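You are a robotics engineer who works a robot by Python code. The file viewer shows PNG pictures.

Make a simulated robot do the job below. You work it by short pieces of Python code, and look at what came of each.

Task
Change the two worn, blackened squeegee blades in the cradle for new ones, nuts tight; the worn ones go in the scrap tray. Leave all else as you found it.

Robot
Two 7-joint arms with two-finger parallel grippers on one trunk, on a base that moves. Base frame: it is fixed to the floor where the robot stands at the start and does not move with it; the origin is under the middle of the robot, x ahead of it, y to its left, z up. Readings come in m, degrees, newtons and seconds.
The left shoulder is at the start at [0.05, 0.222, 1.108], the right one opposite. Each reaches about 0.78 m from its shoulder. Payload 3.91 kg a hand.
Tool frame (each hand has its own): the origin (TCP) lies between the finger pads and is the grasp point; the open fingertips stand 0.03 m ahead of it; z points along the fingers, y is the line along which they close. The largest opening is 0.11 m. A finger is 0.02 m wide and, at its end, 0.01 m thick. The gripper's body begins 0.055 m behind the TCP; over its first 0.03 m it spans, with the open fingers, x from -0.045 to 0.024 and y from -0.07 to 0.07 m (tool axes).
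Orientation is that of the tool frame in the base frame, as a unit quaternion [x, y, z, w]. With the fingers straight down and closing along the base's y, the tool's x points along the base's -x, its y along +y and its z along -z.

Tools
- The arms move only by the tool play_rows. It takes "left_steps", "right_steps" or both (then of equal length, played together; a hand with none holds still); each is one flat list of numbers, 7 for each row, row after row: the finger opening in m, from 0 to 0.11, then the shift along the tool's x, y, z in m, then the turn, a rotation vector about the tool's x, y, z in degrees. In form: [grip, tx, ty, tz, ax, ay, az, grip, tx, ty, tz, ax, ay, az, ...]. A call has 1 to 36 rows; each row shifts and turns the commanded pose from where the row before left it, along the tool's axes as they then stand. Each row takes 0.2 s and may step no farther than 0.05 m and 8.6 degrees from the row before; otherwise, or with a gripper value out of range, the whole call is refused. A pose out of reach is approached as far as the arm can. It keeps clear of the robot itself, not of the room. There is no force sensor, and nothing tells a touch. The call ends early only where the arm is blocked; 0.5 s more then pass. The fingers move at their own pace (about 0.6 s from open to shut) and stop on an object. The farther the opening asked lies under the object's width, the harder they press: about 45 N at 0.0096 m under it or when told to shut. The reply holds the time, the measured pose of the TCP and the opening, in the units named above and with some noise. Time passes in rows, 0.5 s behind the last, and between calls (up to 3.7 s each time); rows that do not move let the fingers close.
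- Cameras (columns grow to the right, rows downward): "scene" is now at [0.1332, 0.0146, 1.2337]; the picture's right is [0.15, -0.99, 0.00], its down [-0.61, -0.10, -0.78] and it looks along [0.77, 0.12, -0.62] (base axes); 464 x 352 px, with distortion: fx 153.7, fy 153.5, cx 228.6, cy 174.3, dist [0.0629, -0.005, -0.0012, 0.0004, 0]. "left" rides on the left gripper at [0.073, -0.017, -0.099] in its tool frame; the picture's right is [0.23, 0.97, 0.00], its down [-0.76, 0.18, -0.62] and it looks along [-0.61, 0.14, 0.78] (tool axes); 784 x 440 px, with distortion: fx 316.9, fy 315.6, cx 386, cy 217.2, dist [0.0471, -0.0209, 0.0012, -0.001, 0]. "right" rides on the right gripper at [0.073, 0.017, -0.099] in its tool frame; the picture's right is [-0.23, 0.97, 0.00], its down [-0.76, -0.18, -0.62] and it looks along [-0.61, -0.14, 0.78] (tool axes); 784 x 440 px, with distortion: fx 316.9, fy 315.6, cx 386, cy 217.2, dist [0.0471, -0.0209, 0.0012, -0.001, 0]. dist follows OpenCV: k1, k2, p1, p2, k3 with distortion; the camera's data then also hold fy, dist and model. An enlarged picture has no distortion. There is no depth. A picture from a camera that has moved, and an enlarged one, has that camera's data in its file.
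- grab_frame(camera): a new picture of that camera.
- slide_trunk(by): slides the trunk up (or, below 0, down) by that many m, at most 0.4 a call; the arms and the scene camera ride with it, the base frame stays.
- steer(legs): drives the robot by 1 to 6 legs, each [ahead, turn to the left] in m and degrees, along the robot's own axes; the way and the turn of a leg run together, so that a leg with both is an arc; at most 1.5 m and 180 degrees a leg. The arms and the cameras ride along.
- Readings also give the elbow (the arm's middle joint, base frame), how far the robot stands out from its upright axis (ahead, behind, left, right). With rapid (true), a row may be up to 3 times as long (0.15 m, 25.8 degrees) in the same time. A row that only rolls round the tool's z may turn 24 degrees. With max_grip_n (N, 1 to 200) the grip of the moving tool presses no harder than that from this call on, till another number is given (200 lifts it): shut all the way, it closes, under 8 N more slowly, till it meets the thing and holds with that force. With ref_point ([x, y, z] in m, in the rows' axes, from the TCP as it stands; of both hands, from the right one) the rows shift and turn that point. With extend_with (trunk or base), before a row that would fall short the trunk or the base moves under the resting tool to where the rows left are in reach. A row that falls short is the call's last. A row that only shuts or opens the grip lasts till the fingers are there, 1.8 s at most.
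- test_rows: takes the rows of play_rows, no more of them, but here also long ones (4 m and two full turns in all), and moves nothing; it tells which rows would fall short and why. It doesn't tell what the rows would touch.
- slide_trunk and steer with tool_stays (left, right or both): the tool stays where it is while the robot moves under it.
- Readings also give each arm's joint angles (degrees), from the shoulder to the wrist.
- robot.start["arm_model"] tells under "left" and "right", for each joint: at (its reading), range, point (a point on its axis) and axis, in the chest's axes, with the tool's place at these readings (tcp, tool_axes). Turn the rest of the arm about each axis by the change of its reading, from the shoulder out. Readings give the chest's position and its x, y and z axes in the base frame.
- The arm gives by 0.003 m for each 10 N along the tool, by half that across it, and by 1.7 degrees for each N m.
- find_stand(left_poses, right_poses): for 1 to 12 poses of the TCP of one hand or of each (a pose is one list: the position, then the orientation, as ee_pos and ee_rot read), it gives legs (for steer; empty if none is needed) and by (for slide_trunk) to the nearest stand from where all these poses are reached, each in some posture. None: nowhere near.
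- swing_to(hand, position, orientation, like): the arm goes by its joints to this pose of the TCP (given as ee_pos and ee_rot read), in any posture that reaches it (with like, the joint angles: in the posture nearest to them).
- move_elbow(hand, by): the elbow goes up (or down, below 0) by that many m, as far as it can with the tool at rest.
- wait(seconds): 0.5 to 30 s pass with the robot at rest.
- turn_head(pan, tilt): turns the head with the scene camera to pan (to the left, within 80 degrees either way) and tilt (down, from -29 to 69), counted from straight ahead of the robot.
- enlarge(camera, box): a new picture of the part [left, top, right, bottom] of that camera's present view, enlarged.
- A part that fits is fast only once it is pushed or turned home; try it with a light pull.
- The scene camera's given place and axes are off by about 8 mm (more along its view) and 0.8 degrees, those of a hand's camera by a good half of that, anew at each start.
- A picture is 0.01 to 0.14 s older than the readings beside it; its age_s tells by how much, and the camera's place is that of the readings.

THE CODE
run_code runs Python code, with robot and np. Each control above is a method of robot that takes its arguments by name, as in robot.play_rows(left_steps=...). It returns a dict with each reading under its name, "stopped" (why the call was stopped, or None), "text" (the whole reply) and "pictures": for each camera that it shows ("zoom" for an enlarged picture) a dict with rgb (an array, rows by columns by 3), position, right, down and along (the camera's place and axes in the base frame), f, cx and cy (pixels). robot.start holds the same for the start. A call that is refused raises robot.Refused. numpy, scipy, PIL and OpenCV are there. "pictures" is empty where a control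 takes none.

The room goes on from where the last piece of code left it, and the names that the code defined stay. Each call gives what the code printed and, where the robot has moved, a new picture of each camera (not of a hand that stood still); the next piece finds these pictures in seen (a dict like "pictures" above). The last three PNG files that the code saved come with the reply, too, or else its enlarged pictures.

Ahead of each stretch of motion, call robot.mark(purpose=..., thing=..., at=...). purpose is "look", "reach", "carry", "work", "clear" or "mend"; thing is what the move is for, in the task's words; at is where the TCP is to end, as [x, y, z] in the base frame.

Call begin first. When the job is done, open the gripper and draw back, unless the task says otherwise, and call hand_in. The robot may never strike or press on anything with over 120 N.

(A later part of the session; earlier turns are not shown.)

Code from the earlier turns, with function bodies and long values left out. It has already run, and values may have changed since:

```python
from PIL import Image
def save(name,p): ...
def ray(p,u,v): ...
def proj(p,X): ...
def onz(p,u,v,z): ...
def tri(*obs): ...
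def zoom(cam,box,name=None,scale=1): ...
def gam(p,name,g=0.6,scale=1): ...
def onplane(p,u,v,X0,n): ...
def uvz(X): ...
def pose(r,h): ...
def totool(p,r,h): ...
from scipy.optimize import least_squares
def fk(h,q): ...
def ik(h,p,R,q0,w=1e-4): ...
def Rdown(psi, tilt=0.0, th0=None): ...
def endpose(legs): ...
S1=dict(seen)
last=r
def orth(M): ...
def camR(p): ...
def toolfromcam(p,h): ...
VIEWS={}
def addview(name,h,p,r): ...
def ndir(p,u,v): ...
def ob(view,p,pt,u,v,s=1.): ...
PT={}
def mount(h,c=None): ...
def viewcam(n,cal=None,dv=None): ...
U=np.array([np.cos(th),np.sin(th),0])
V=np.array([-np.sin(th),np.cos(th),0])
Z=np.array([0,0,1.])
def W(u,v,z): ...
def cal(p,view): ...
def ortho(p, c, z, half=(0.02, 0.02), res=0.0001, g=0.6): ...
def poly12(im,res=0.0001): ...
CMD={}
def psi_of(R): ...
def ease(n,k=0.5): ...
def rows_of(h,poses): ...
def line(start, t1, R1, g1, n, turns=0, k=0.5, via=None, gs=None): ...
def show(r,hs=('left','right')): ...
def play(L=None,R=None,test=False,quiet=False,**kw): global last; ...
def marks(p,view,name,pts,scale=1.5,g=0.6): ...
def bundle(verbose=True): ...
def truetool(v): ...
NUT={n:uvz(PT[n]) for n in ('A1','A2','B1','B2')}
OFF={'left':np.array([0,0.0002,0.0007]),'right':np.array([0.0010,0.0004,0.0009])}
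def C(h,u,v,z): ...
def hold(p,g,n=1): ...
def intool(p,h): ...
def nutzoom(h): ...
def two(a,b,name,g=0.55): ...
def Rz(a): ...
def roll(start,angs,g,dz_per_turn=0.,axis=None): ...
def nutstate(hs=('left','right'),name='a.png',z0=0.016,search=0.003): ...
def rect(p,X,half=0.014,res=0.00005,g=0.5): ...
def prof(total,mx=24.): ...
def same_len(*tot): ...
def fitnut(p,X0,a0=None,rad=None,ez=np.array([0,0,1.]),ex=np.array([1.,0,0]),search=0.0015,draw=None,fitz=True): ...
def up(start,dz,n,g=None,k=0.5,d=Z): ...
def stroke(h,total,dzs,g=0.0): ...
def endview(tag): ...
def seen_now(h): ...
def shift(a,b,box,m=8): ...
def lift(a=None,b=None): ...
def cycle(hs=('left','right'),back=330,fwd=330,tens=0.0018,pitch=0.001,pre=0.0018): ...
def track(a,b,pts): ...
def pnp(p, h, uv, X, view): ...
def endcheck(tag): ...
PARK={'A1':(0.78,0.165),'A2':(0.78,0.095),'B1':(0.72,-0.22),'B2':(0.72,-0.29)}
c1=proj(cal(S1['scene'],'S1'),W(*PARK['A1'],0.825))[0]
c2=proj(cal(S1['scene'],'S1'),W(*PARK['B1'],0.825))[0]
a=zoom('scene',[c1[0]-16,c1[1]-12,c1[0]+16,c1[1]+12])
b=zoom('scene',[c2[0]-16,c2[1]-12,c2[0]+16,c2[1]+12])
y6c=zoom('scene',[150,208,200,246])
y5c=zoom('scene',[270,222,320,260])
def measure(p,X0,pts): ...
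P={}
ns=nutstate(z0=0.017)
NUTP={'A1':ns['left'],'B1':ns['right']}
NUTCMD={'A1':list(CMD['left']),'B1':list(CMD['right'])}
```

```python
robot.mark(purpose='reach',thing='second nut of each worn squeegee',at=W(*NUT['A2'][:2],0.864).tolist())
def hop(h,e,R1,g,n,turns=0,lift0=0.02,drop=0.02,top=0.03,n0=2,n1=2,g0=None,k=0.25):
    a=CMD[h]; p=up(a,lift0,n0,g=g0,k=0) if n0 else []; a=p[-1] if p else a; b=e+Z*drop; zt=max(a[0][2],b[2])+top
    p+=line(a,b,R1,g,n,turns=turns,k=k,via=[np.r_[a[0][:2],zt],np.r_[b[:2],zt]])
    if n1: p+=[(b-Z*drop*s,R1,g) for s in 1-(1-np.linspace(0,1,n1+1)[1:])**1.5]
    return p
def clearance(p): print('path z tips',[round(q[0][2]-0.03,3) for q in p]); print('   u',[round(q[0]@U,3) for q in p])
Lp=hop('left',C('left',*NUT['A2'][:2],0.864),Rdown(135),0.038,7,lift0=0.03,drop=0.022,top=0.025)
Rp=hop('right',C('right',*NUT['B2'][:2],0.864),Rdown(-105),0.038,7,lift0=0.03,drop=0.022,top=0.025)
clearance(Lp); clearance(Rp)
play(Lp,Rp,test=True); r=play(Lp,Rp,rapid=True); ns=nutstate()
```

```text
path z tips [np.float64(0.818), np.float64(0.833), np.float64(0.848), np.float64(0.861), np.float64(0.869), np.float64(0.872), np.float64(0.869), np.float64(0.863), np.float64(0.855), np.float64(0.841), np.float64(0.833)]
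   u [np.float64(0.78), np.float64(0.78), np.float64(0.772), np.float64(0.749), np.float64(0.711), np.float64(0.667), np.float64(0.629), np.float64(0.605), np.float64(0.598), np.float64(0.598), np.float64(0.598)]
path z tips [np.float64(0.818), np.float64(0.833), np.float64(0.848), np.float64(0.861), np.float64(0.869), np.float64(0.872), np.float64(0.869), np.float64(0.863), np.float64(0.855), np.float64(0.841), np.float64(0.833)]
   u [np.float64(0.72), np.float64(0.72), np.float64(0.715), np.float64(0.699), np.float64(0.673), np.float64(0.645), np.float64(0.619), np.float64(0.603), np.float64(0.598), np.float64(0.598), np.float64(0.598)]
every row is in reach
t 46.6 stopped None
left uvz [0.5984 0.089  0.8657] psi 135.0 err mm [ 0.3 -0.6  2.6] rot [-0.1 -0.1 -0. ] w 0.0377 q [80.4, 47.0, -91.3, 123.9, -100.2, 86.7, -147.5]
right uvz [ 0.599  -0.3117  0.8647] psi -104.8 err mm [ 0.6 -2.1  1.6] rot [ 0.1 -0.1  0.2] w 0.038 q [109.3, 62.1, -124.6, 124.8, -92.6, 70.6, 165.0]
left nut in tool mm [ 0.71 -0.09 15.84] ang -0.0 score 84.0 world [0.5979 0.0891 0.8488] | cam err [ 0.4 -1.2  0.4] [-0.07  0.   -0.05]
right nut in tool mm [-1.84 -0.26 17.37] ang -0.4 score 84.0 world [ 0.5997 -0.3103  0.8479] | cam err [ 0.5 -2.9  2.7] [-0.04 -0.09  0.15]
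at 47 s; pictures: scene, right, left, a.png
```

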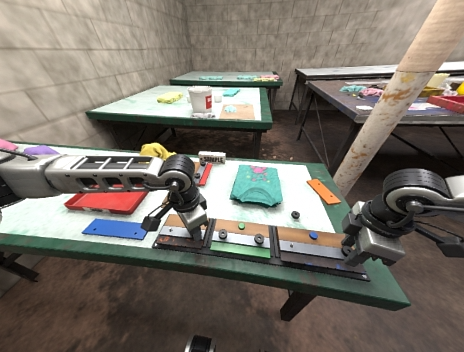

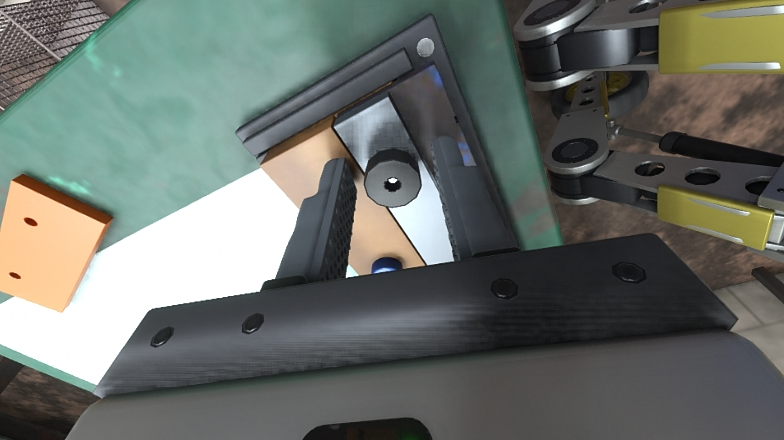

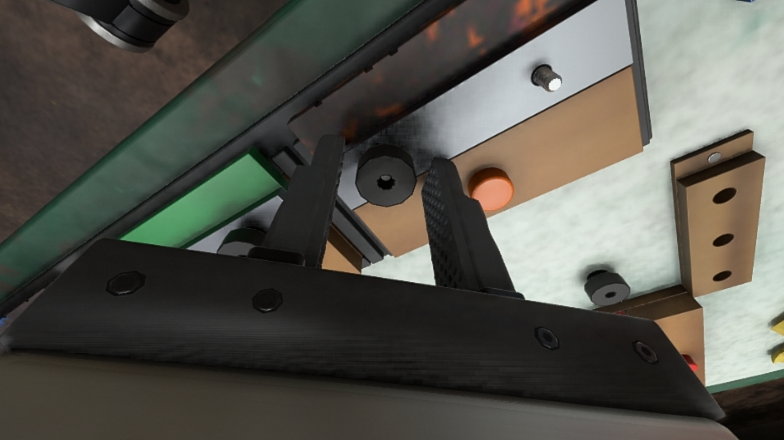

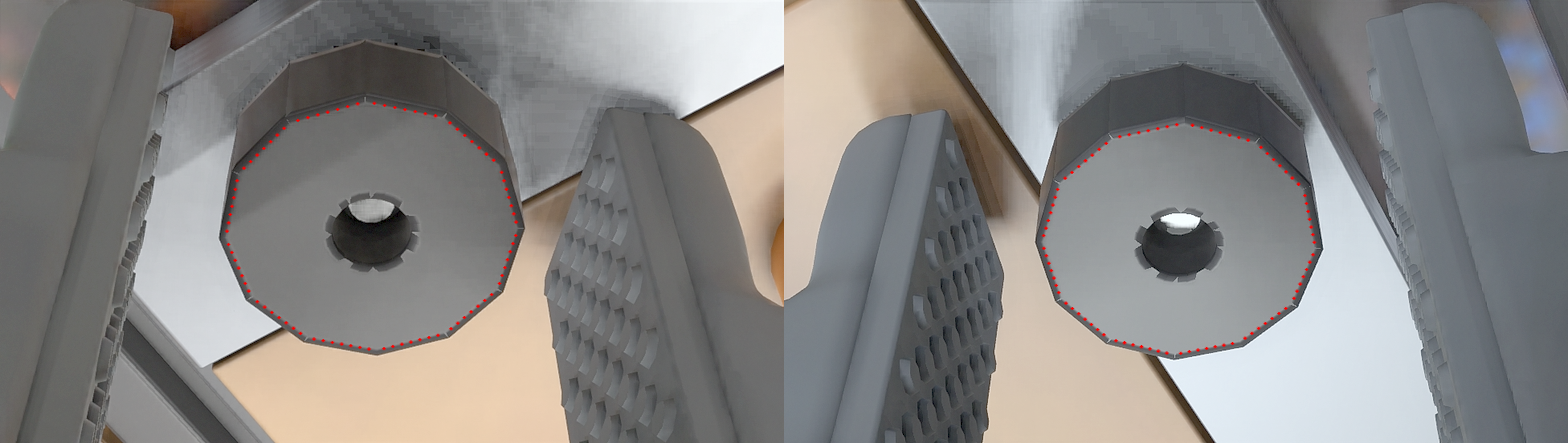

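```python
def toolshift(p,d,g=None): return (p[0]+p[1]@np.array(d,float),p[1],p[2] if g is None else g)
def profn(total,n,first=0.55):
    w=np.r_[first,np.ones(n-2),0.55]; return list(total*w/w.sum())
robot.mark(purpose='work',thing='unscrew the second nut of each worn squeegee',at=CMD['left'][0].tolist())
P={}
for h,d,tot in (('left',[0.0008,0,0.0002],312),('right',[-0.0015,-0.0002,0.0012],330)):
    p=[toolshift(CMD[h],d,0.032)]; p+=hold(p[-1],0.0)
    a=[5,12]+profn(tot-17,14,0.8); p+=roll(p[-1],a,0.0,0.00125); P[h]=p
r=play(P['left'],P['right'],rapid=True); ns=nutstate()
def cycle2(hs=('left','right'),back=330,fwd=330,pitch=0.00125,tens=0.,g=0.0):
    P={}
    for h in hs:
        b=back[h] if isinstance(back,dict) else back; f=fwd[h] if isinstance(fwd,dict) else fwd
        p=hold(CMD[h],0.034); p+=roll(p[-1],profn(-b,15),0.034); p+=hold(p[-1],g)
        a=profn(f,15); s=np.cumsum(a)/f
        p+=[(q[0]+Z*np.interp(x,[0.6,1],[0,tens]),q[1],g) for q,x in zip(roll(p[-1],a,g,pitch),s)]
        P[h]=p
    return play(P.get('left'),P.get('right'),rapid=True)
```

```text
t 51.0 stopped None
left uvz [0.5971 0.0902 0.8658] psi 87.4 err mm [-0.4  0.1  1.8] rot [-0.1 -0.4  0.4] w 0.0246 q [66.2, 46.1, -74.2, 124.8, -104.9, 97.5, 163.1]
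right uvz [ 0.5984 -0.3097  0.8656] psi -135.0 err mm [-0.5 -1.6  2.6] rot [-0.1 -0.1  0. ] w 0.0235 q [109.2, 61.9, -123.4, 125.0, -92.1, 71.6, -164.6]
left nut in tool mm [ 0.56 -0.01 16.9 ] ang -0.1 score 77.0 world [0.5977 0.0901 0.8487] | cam err [ 0.4 -1.2  1.4] [-0.05 -0.49  0.33]
right nut in tool mm [-0.78 -0.19 16.17] ang -0.6 score 73.0 world [ 0.5992 -0.3096  0.8493] | cam err [-0.4 -2.1  2.4] [-0.1  -0.08  0.01]
at 51 s; pictures: scene, right, left, a.png
```

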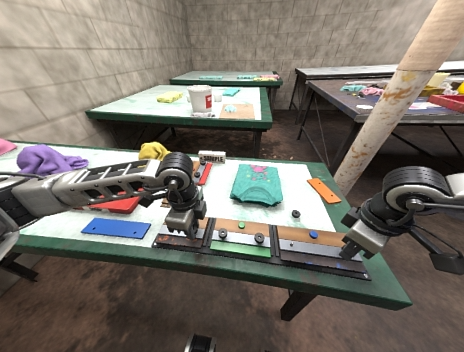

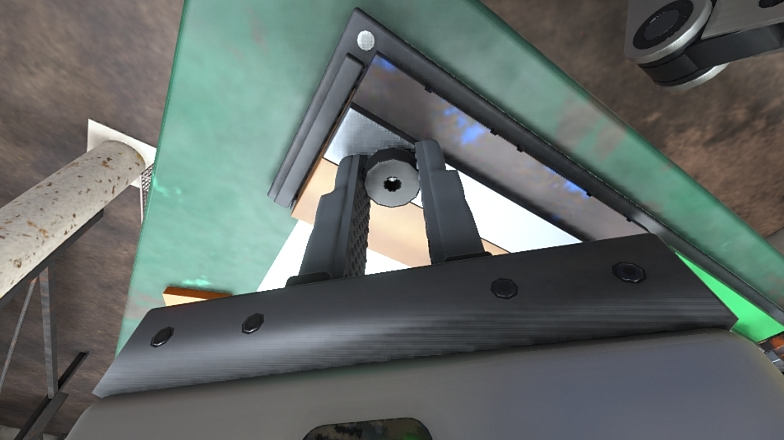

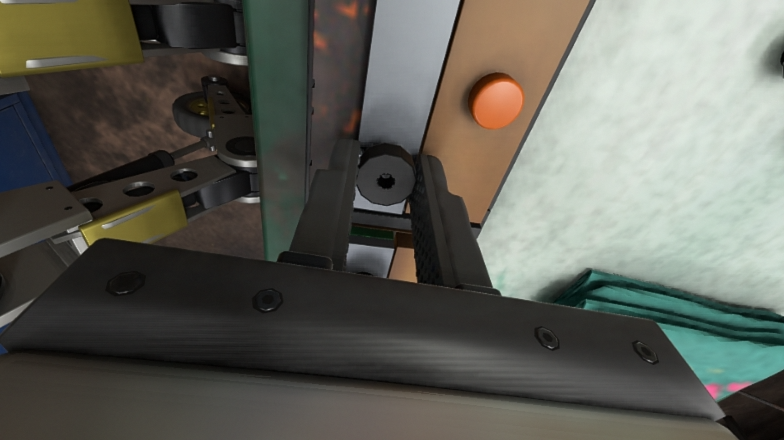

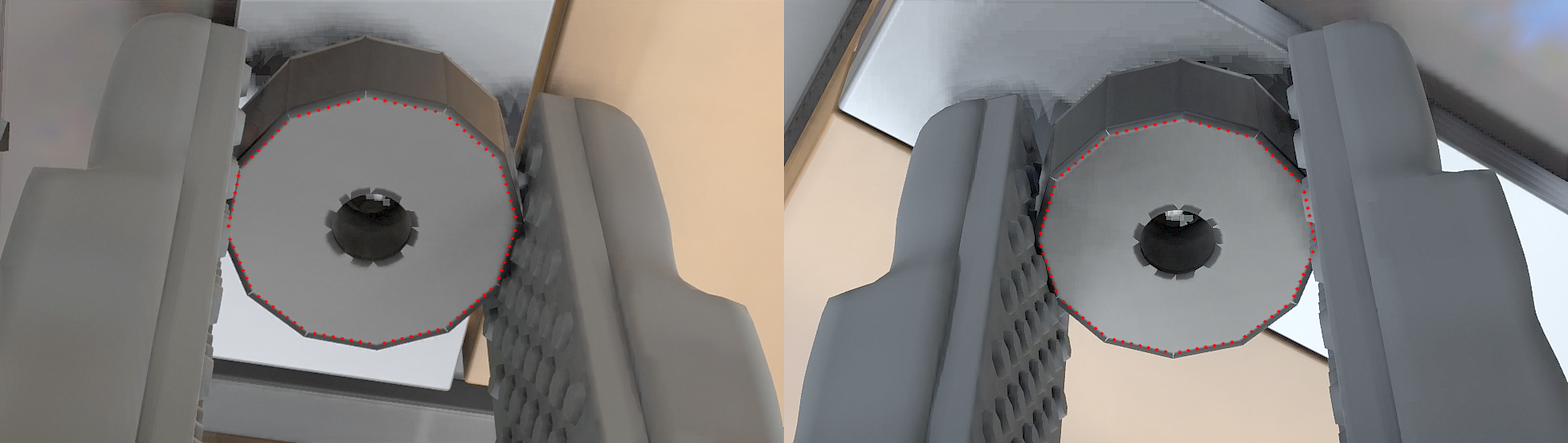

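```python
r=cycle2()
if not r['stopped']: r=cycle2()
if not r['stopped']:
    ea=zoom('left',[250,100,520,280]); eb=zoom('right',[250,0,560,230])
    r=cycle2(tens=0.0028)
ns=nutstate(z0=0.0165)
ec=zoom('left',[250,100,520,280]); ed=zoom('right',[250,0,560,230])
Image.fromarray(np.vstack([np.hstack([(255*(p['rgb']/255.)**0.6).astype(np.uint8) for p in row]) for row in ((ea,eb),(ec,ed))])).save('b.png')
```

```text
t 58.5 stopped None
left uvz [0.597  0.0922 0.8673] psi 87.3 err mm [-0.5  2.1  2.2] rot [0.  0.  0.3] w 0.0242 q [66.8, 46.1, -75.2, 124.4, -104.6, 96.9, 162.9]
right uvz [ 0.5998 -0.3085  0.866 ] psi -135.0 err mm [ 0.9 -0.3  1.8] rot [-0.1 -0.1  0. ] w 0.0231 q [108.2, 62.1, -122.6, 125.0, -92.6, 71.7, -164.4]
t 66.2 stopped None
left uvz [0.5972 0.0922 0.8676] psi 87.3 err mm [-0.3  2.   1.3] rot [-0.1 -0.5  0.3] w 0.023 q [66.5, 46.3, -74.7, 124.7, -104.8, 97.0, 162.7]
right uvz [ 0.5982 -0.3078  0.8687] psi -134.9 err mm [-0.7  0.4  3.4] rot [-0.1 -0.1  0.1] w 0.0245 q [108.1, 62.1, -122.3, 125.0, -92.5, 72.1, -164.5]
t 73.5 stopped None
left uvz [0.5969 0.0897 0.8724] psi 87.1 err mm [-0.6 -0.5  2.2] rot [ 0.2 -0.   0.1] w 0.0243 q [68.1, 46.0, -75.6, 124.5, -103.5, 97.2, 163.1]
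right uvz [ 0.6006 -0.3096  0.8713] psi -135.0 err mm [ 1.7 -1.4  2. ] rot [0.  0.3 0. ] w 0.0246 q [108.2, 62.4, -121.6, 124.9, -91.7, 72.7, -164.9]
left nut in tool mm [-0.44 -0.06 16.66] ang 9.4 score 74.0 world [0.5972 0.0893 0.8557] | cam err [ 0.2 -0.5  2. ] [ 0.23 -0.04  0.08]
right nut in tool mm [-0.64 -0.19 17.64] ang 10.6 score 80.0 world [ 0.6006 -0.3091  0.8535] | cam err [ 0.6 -1.1  1.7] [0.02 0.22 0.14]
at 73 s; pictures: scene, right, left, a.png, b.png
```

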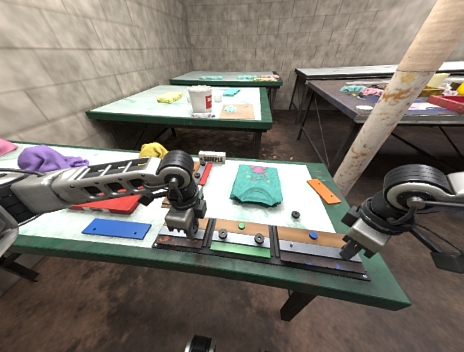

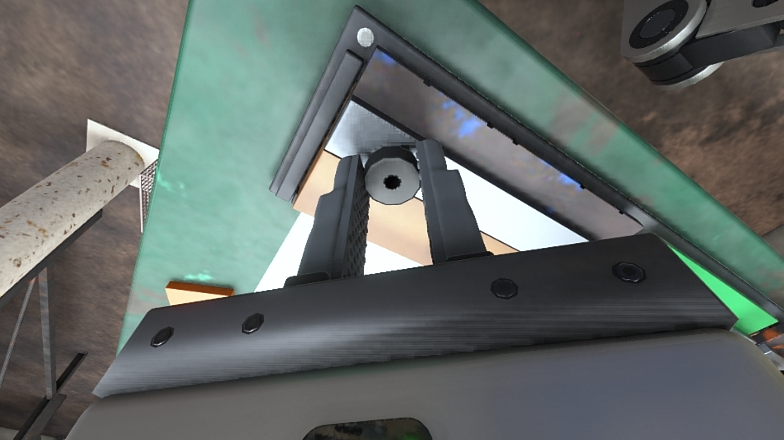

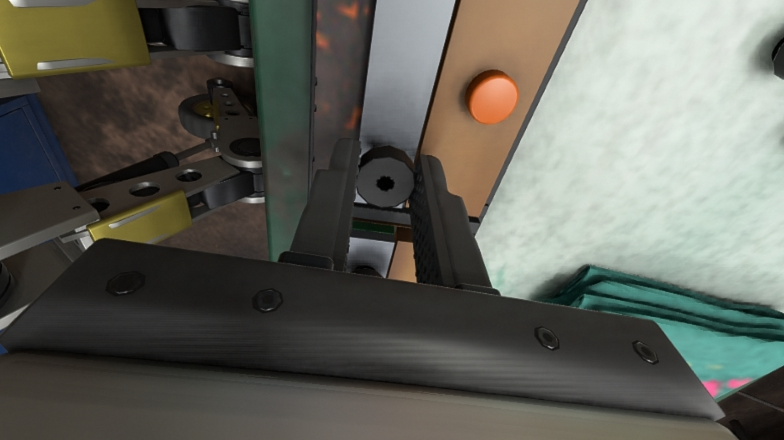

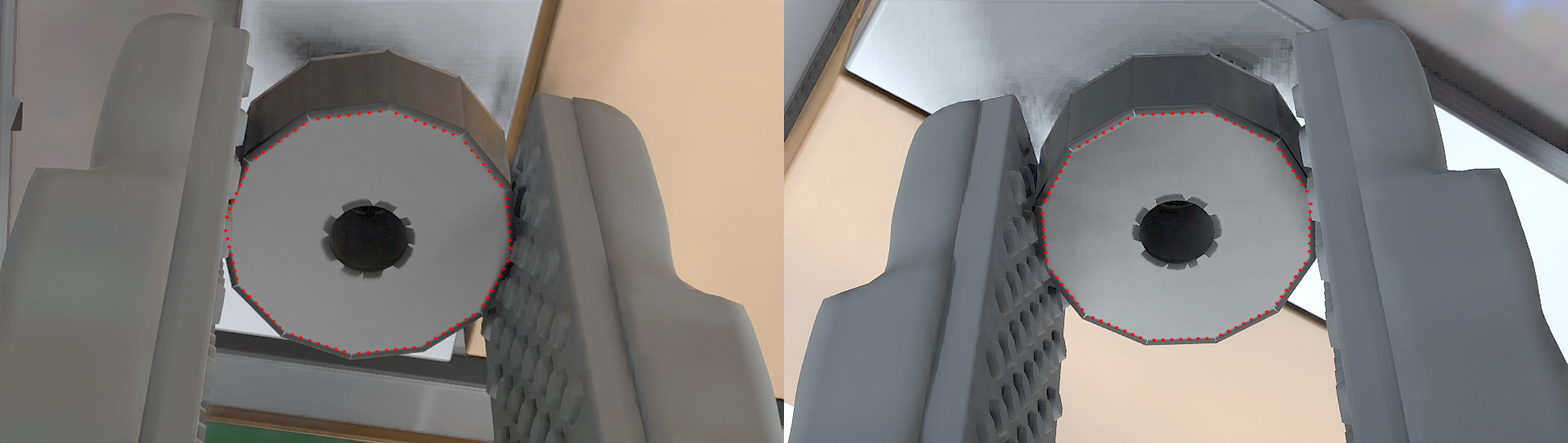

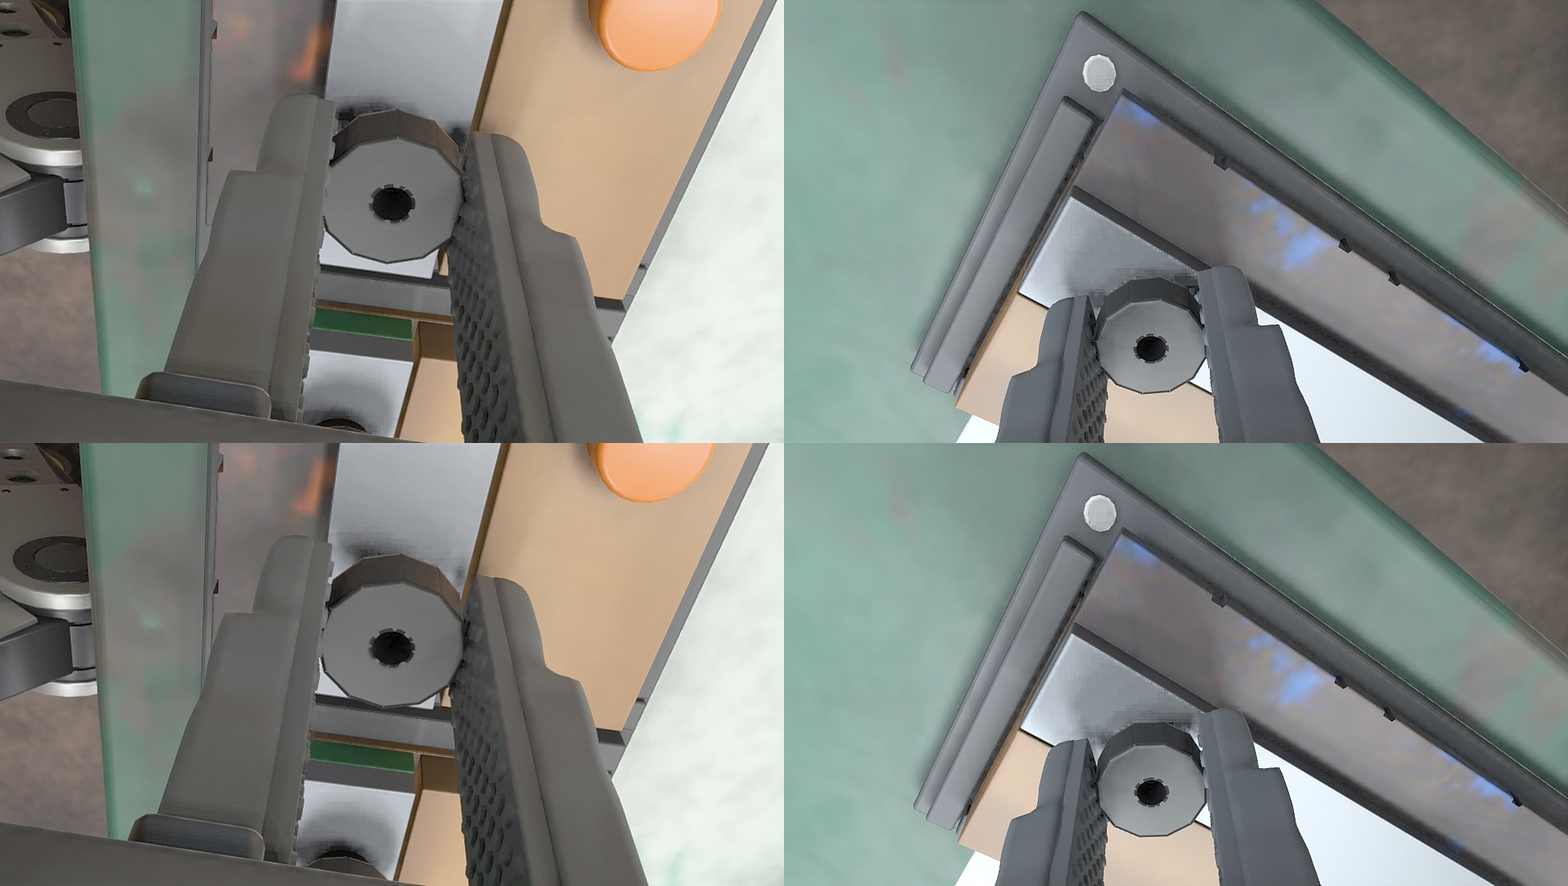

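```python
robot.mark(purpose='carry',thing='second nuts to the table',at=W(*PARK['A2'],0.833).tolist())
r=play(up(CMD['left'],0.016,2),up(CMD['right'],0.016,2))
a=zoom('scene',[145,200,225,260]); b=zoom('scene',[270,215,380,290]); two(a,b,'a.png',0.7)
```

```text
t 74.4 stopped None
left uvz [0.5962 0.0906 0.8885] psi 87.0 err mm [-1.4  0.5  2.3] rot [ 0.1 -0.2 -0. ] w 0.0243 q [69.7, 46.0, -74.2, 125.0, -101.1, 98.9, 163.5]
right uvz [ 0.6001 -0.3103  0.8867] psi -135.1 err mm [ 1.1 -2.1  1.4] rot [ 0.2  0.2 -0.1] w 0.0246 q [110.1, 63.1, -120.2, 125.4, -89.4, 75.0, -165.4]
at 74 s; pictures: scene, right, left, a.png
```

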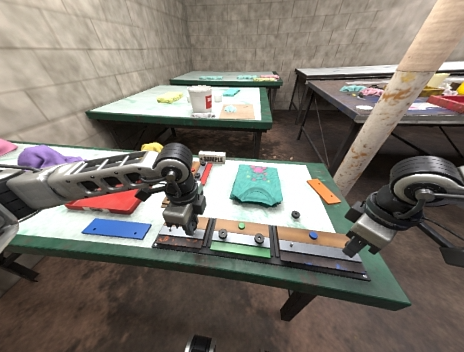

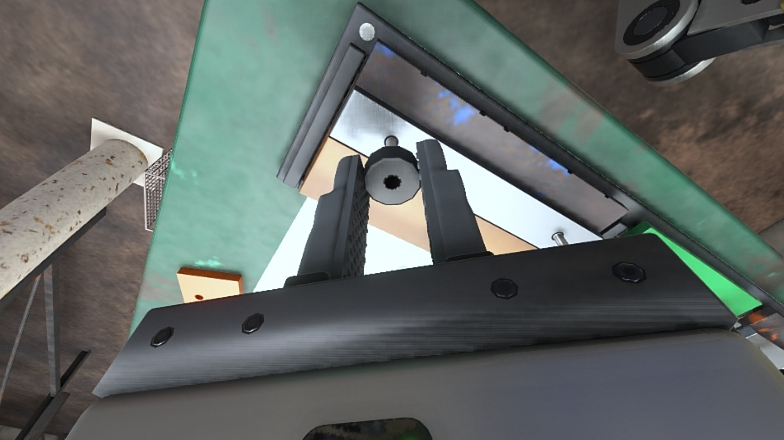

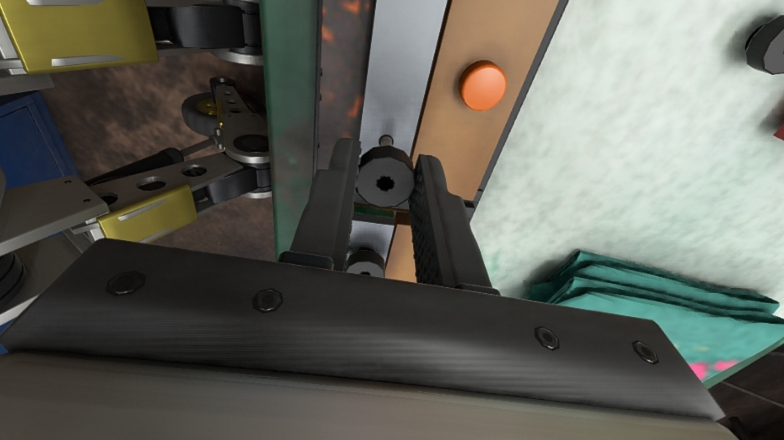

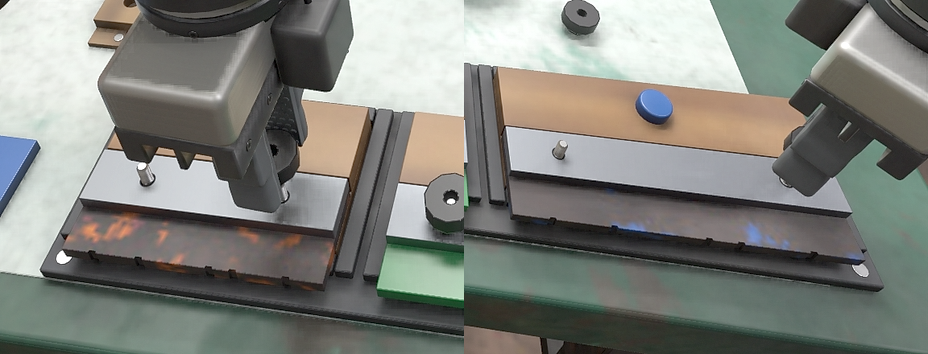

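```python
OFF['left']=np.array([0.0,0.0,0.0017]); OFF['right']=np.array([0.0005,-0.0013,0.0018])
Lp=hop('left',C('left',*PARK['A2'],0.8326),Rdown(87),0.0,8,n0=0,drop=0.016,top=0.022,n1=3)
Rp=hop('right',C('right',*PARK['B2'],0.8335),Rdown(165),0.0,8,n0=0,drop=0.016,top=0.022,n1=3)
Lp+=hold(Lp[-1],0.0)+hold(Lp[-1],0.036); Rp+=hold(Rp[-1],0.0)+hold(Rp[-1],0.036)
print([ (round(q[0]@U,3),round(q[0][2]-0.034,3)) for q in Lp]); print([ (round(q[0]@U,3),round(q[0][2]-0.034,3)) for q in Rp])
play(Lp,Rp,test=True); r=play(Lp,Rp,rapid=True); ns=nutstate(z0=0.017)
NUTP.update(A2=ns['left'],B2=ns['right']); NUTCMD.update(A2=list(CMD['left']),B2=list(CMD['right']))
def pinch(h,psi,lean,u,vedge,z):
    # the lower inner edge of the fingers is put at (u,vedge,z); the hand leans outward
    out=1 if h=='left' else -1; camout=(np.sin(np.radians(psi))*out)>0
    R=Rdown(psi,lean if camout else -lean); e=np.array([-0.01 if camout else 0.01,0,0.03])
    return C(h,u,vedge,z)-R@e,R
tl,Rl=pinch('left',90,5,0.592,0.1895+0.002,0.8165); tr,Rr=pinch('right',90,5,0.592,0.0603-0.002,0.8165); print(uvz(tl),uvz(tr),uvz(Rl[:,2]),uvz(Rr[:,2]))
Lp=hop('left',tl,Rl,0.012,9,lift0=0.03,drop=0.035,top=0.02,n1=3); Rp=hop('right',tr,Rr,0.012,9,lift0=0.03,drop=0.035,top=0.02,n1=3)
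Lp+=up(Lp[-1],0.006,1,d=-V); Rp+=up(Rp[-1],0.006,1,d=V)
Lp+=up(Lp[-1],0.05,2); Rp+=up(Rp[-1],0.05,2); Lp+=up(Lp[-1],1,3,d=W(0.124,-0.015,0)); Rp+=up(Rp[-1],1,3,d=W(0.124,-0.015,0)); Lp+=up(Lp[-1],-0.064,2); Rp+=up(Rp[-1],-0.064,2)
play(Lp,Rp,test=True);
```

```text
[(np.float64(0.603), np.float64(0.858)), (np.float64(0.621), np.float64(0.863)), (np.float64(0.652), np.float64(0.866)), (np.float64(0.689), np.float64(0.864)), (np.float64(0.726), np.float64(0.857)), (np.float64(0.756), np.float64(0.846)), (np.float64(0.774), np.float64(0.83)), (np.float64(0.78), np.float64(0.813)), (np.float64(0.78), np.float64(0.806)), (np.float64(0.78), np.float64(0.8)), (np.float64(0.78), np.float64(0.797)), (np.float64(0.78), np.float64(0.797)), (np.float64(0.78), np.float64(0.797))]
[(np.float64(0.603), np.float64(0.857)), (np.float64(0.615), np.float64(0.862)), (np.float64(0.635), np.float64(0.865)), (np.float64(0.659), np.float64(0.863)), (np.float64(0.684), np.float64(0.857)), (np.float64(0.704), np.float64(0.845)), (np.float64(0.716), np.float64(0.83)), (np.float64(0.719), np.float64(0.814)), (np.float64(0.719), np.float64(0.806)), (np.float64(0.719), np.float64(0.801)), (np.float64(0.719), np.float64(0.798)), (np.float64(0.719), np.float64(0.798)), (np.float64(0.719), np.float64(0.798))]
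every row is in reach
t 77.3 stopped None
left uvz [0.7794 0.0959 0.8324] psi 87.0 err mm [-0.6  0.9  1.5] rot [ 0.2 -0.  -0. ] w 0.0363 q [71.9, 28.0, -76.3, 74.5, -106.8, 90.6, 131.8]
right uvz [ 0.7209 -0.29    0.8345] psi 165.1 err mm [ 1.4 -1.3  2.8] rot [ 0.1 -0.   0.1] w 0.0355 q [100.5, 42.6, -120.7, 93.6, -83.1, 66.1, -117.9]
left nut in tool mm [-0.46 -0.7  16.47] ang 9.4 score 78.0 world [0.7782 0.0947 0.8164] | cam err [-1.5 -0.9  2.5] [0.22 0.03 0.02]
right nut in tool mm [-0.33 -0.03 18.13] ang 10.5 score 82.0 world [ 0.721  -0.2898  0.8162] | cam err [ 1.  -0.6  2.5] [ 0.14 -0.01  0.08]
[0.592  0.2041 0.8438] [0.5915 0.047  0.8437] [ 0.     -0.0872 -0.9962] [-0.      0.0872 -0.9962]
every row is in reach
at 77 s; pictures: scene, right, left, a.png
```

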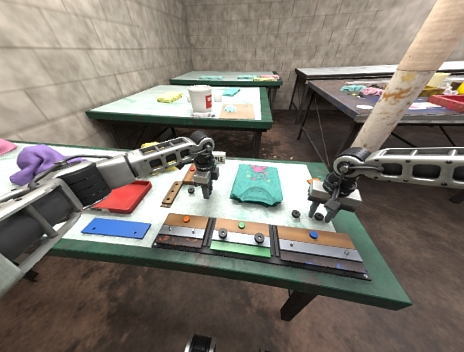

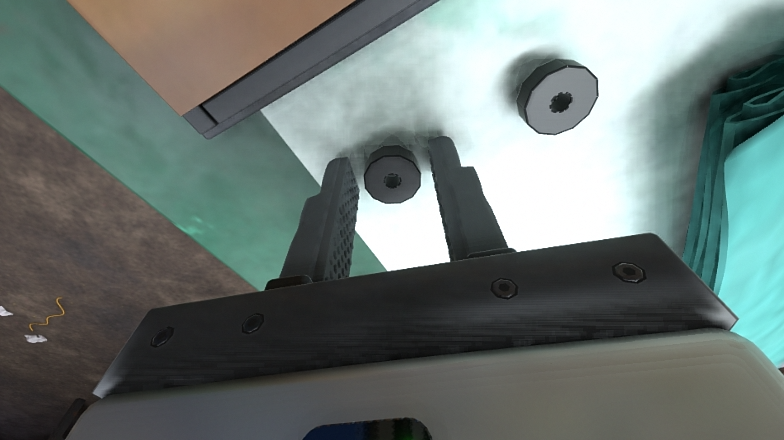

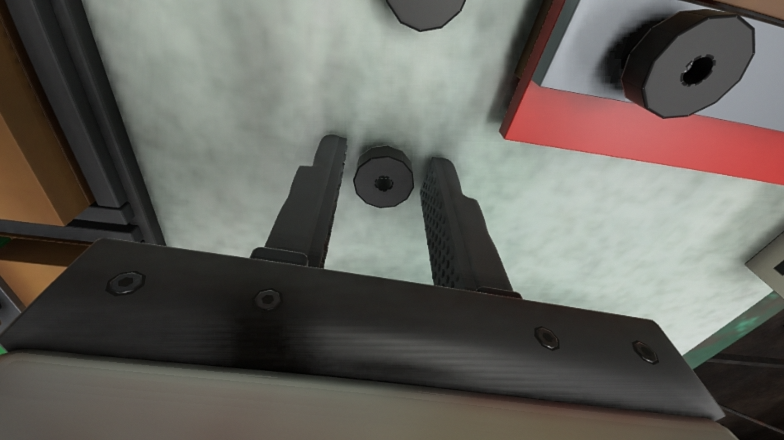

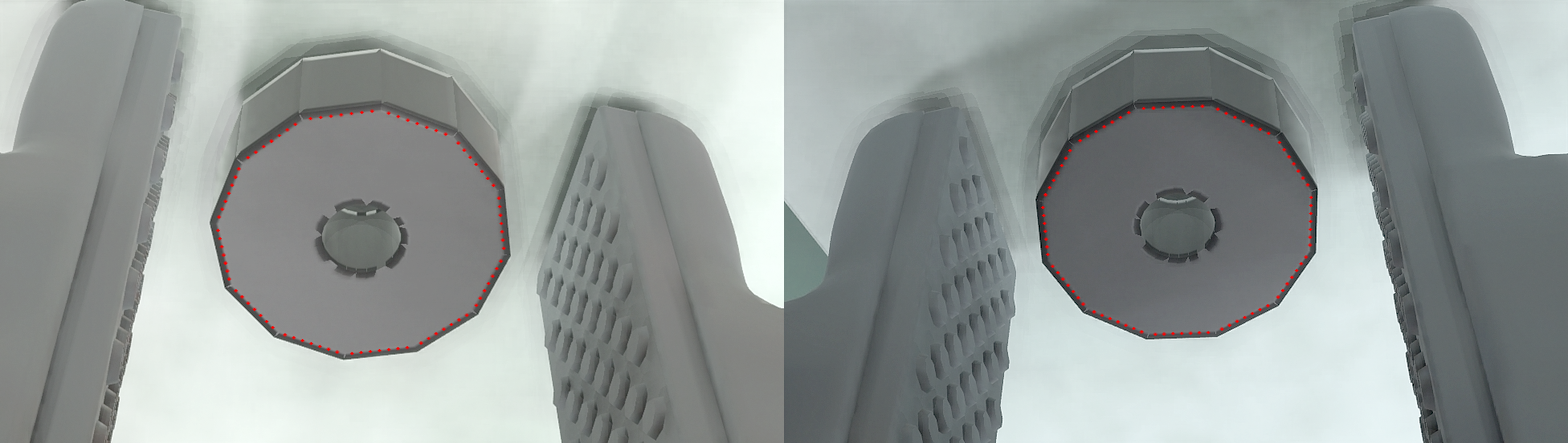

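```python
robot.mark(purpose='reach',thing='ends of the worn short blade',at=tl.tolist())
Lp=hop('left',tl+Z*0.019,Rl,0.012,10,lift0=0.03,drop=0.02,top=0.015,n1=2); Rp=hop('right',tr+Z*0.019,Rr,0.012,10,lift0=0.03,drop=0.02,top=0.035,n1=2)
print([tuple((uvz(q[0])-[0,0,.03]).round(3).tolist()) for q in Rp]); print([tuple((uvz(q[0])-[0,0,.03]).round(3).tolist()) for q in Lp])
r=play(Lp,Rp,rapid=True)
```

```text
[(0.719, -0.289, 0.817), (0.719, -0.289, 0.832), (0.717, -0.282, 0.844), (0.709, -0.261, 0.856), (0.695, -0.225, 0.866), (0.677, -0.176, 0.873), (0.656, -0.121, 0.876), (0.634, -0.065, 0.876), (0.616, -0.017, 0.873), (0.602, 0.019, 0.868), (0.594, 0.041, 0.861), (0.592, 0.047, 0.853), (0.592, 0.047, 0.84), (0.592, 0.047, 0.833)]
[(0.78, 0.095, 0.816), (0.78, 0.095, 0.831), (0.776, 0.097, 0.839), (0.765, 0.104, 0.847), (0.744, 0.116, 0.854), (0.717, 0.132, 0.858), (0.686, 0.15, 0.861), (0.655, 0.168, 0.862), (0.628, 0.183, 0.861), (0.607, 0.195, 0.859), (0.596, 0.202, 0.856), (0.592, 0.204, 0.853), (0.592, 0.204, 0.84), (0.592, 0.204, 0.833)]
t 80.5 stopped None
left uvz [0.5911 0.2045 0.8649] psi 90.2 err mm [-0.9  0.4  2.1] rot [0.1 0.2 0.2] w 0.0122 q [61.6, 71.9, -70.0, 126.2, -98.1, 85.4, 143.2]
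right uvz [0.5909 0.0466 0.8651] psi 90.2 err mm [-0.6 -0.4  2.4] rot [-0.   0.1  0.2] w 0.0117 q [105.6, -6.6, -114.9, 93.6, -74.6, 58.4, 2.7]
at 81 s; pictures: scene, right, left
```

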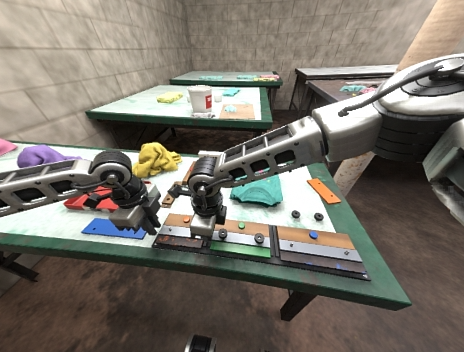

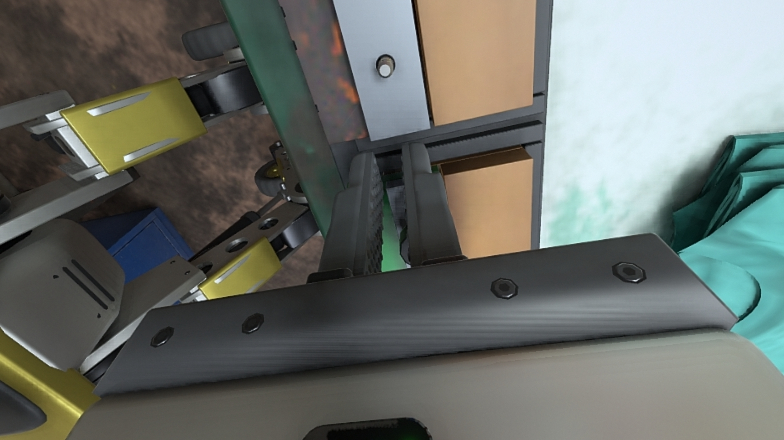

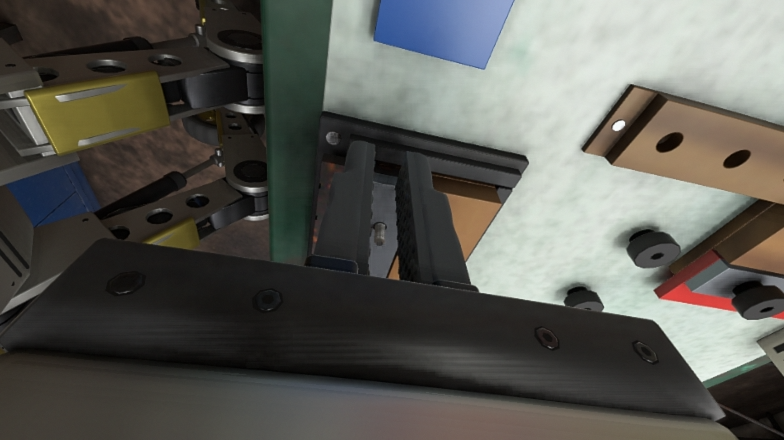

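```python
w1=zoom('left',[305,30,690,265]); w2=zoom('right',[300,40,560,200])
addview('L9','left',w1,last); addview('R9','right',w2,last)
marks(w1,'L9','a.png',['Acl_lf','Acl_lr','Abl_lf','blkr','blk1','blue_fr',W(0.6563,0.1894,0.8286),W(.5981,.1598,.843)],1.5)
marks(w2,'R9','b.png',['Acl_rf','Abl_rf',W(0.6123,0.0603,0.8305),W(0.6563,0.0603,0.8286),W(.5983,.0899,.843),W(.5983,.0899,.8305),W(0.6566,0.035,0.8286),W(0.6145,0.035,0.8286)],1.5)
```

```text
at 81 s; pictures: a.png, b.png
```

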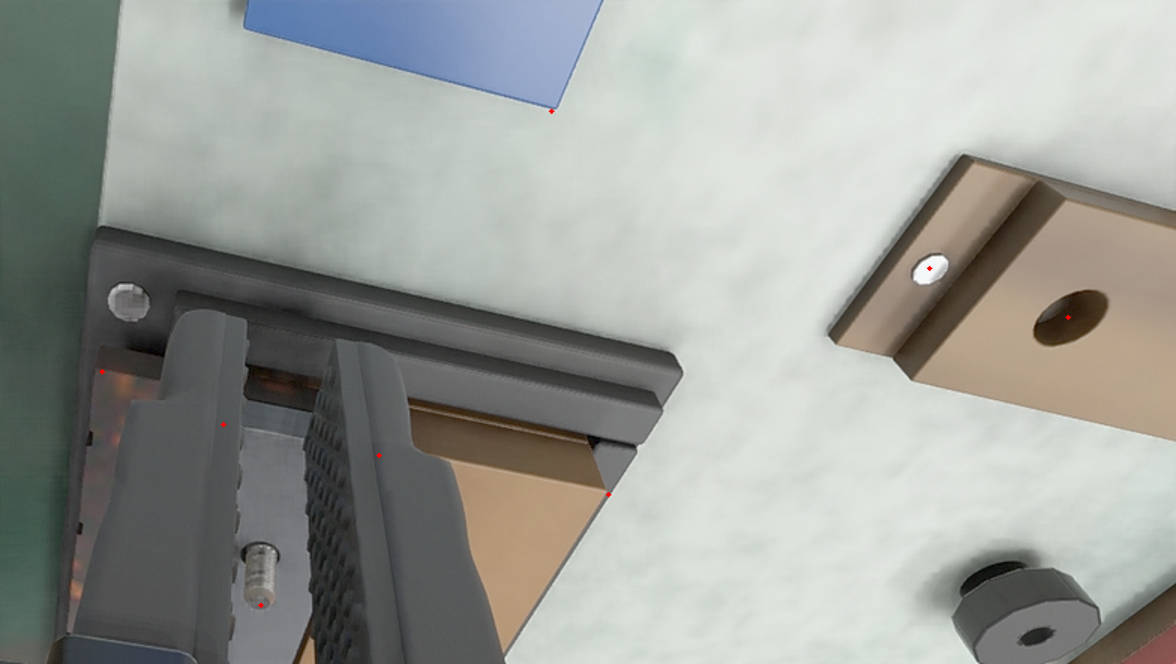

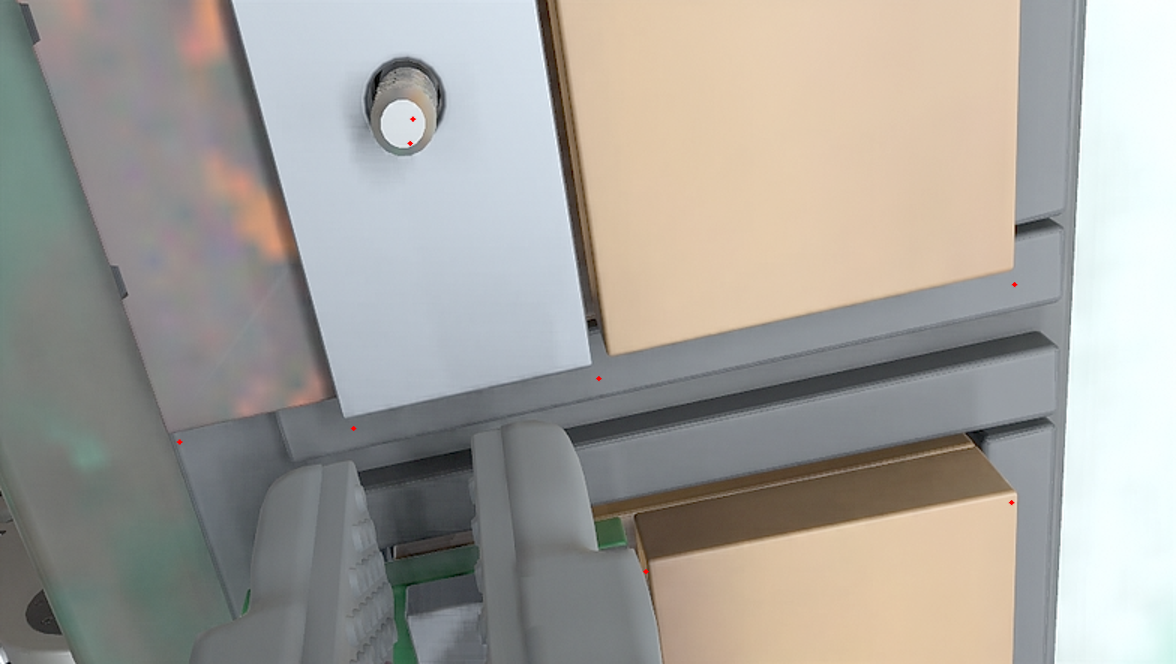

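```python
def offs(p,view,pairs,s=1.5,zs=0.001):
    q=cal(p,view); X=np.array([PT[a] if isinstance(a,str) else a for a,_ in pairs]); uv=(np.array([b for _,b in pairs])+0.5)/s-0.5
    f=lambda x:np.r_[(proj(q,X+W(*x)*1e-3)-uv).ravel()/1.5,x[2]*1e-3/zs]
    o=least_squares(f,np.zeros(3)); print(view,'things lie off by (u,v,z) mm',o.x.round(2),'resid px',np.abs(o.fun*1.5).max().round(1),'| tool minus cmd',(uvz(VIEWS[view][1]-CMD[VIEWS[view][0]][0])*1e3).round(2)); return o.x*1e-3
oR=offs(w2,'R9',[(W(0.6563,0.0603,0.8286),(1013,268)),(W(0.6145,0.0603,0.8286),(609,356)),(W(0.6123,0.0603,0.8305),(591,365)),('Acl_rf',(344,418)),('Abl_rf',(174,433)),(W(.5983,.0899,.843),(403,124))])
offs(w2,'R9',[(W(0.6566,0.035,0.8286),(1016,492)),(W(0.6145,0.035,0.8286),(649,560)),(W(0.6566,0.035,0.8143),(968,442))])
oL=offs(w1,'L9',[('blue_fr',(556,109)),('blkr',(930,269)),('blk1',(1071,317))])
offs(w1,'L9',[('Abl_lf',(99,368)),(W(0.6563,0.1894,0.8286),(607,491)),(W(.5981,.1598,.843),(260,600)),(W(.5981,.1598,.8305),(261,555))])
for u,v in [(344,418),(591,365),(174,433)]: print(uvz(onz(cal(w2,'R9'),u/1.5,v/1.5,0.8305 if u>200 else 0.8223)))
for u,v in [(356,462),(471,435)]: print('pad corner',proj(intool(w2,'right'),[0.0097,-0.0066 if u<400 else 0.0066,0.03])*1.5,(u,v))
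```

```text
R9 things lie off by (u,v,z) mm [-0.4   1.63  0.36] resid px 1.9 | tool minus cmd [-0.08 -0.55  2.03]
R9 things lie off by (u,v,z) mm [ 0.42  1.14 -0.54] resid px 3.0 | tool minus cmd [-0.08 -0.55  2.03]
L9 things lie off by (u,v,z) mm [ 0.6   0.1  -0.19] resid px 1.3 | tool minus cmd [-0.72  0.63  1.64]
L9 things lie off by (u,v,z) mm [-0.43  0.55 -0.15] resid px 1.2 | tool minus cmd [-0.72  0.63  1.64]
[0.5842 0.0618 0.8305]
[0.6118 0.0619 0.8305]
[0.5628 0.0614 0.8223]
pad corner [[352.7968 460.9233]] (356, 462)
pad corner [[471.7991 435.8356]] (471, 435)
at 81 s; pictures: none, as the robot has not moved
```

```python
Lp=up(CMD['left'],1,4,d=W(0.0003,0,-0.0191)); Rp=up(CMD['right'],1,4,d=W(0,0.0005,-0.0192))
Rp=[(p[0]+V*0.0005*(1-s),p[1],p[2]) for p,s in zip(Rp,ease(4))]
Lp+=up(Lp[-1],-0.0053,3,d=V); Rp+=up(Rp[-1],0.0053,3,d=V)
r=play(Lp,Rp)
w3=zoom('left',[305,100,560,265]); w4=zoom('right',[300,60,560,220])
addview('L10','left',w3,last); addview('R10','right',w4,last)
marks(w3,'L10','a.png',['Abl_lf',W(0.6563,0.1894,0.8286),W(.5981,.1598,.843)],1.5)
marks(w4,'R10','b.png',['Acl_rf','Abl_rf',W(0.6123,0.0603,0.8305),W(0.6563,0.0603,0.8286),W(.5983,.0899,.843),W(0.6566,0.035,0.8286),W(0.6145,0.035,0.8286)],1.5)
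for h,v in (('left','L10'),('right','R10')): print(h,(uvz(VIEWS[v][1]-CMD[h][0])*1e3).round(2))
```

```text
t 82.2 stopped None
left uvz [0.5911 0.2029 0.8463] psi 90.3 err mm [-1.2  4.1  2.6] rot [0.9 0.1 0.3] w 0.0123 q [59.5, 70.6, -71.4, 125.4, -101.4, 84.0, 144.1]
right uvz [0.592  0.0489 0.8461] psi 90.0 err mm [ 0.5 -4.   2.6] rot [-0.9  0.1  0. ] w 0.0117 q [103.4, -8.4, -116.7, 91.5, -76.0, 57.7, 2.8]
left [-0.85  3.09  2.03]
right [ 0.91 -3.52  2.76]
at 82 s; pictures: scene, right, left, a.png, b.png
```

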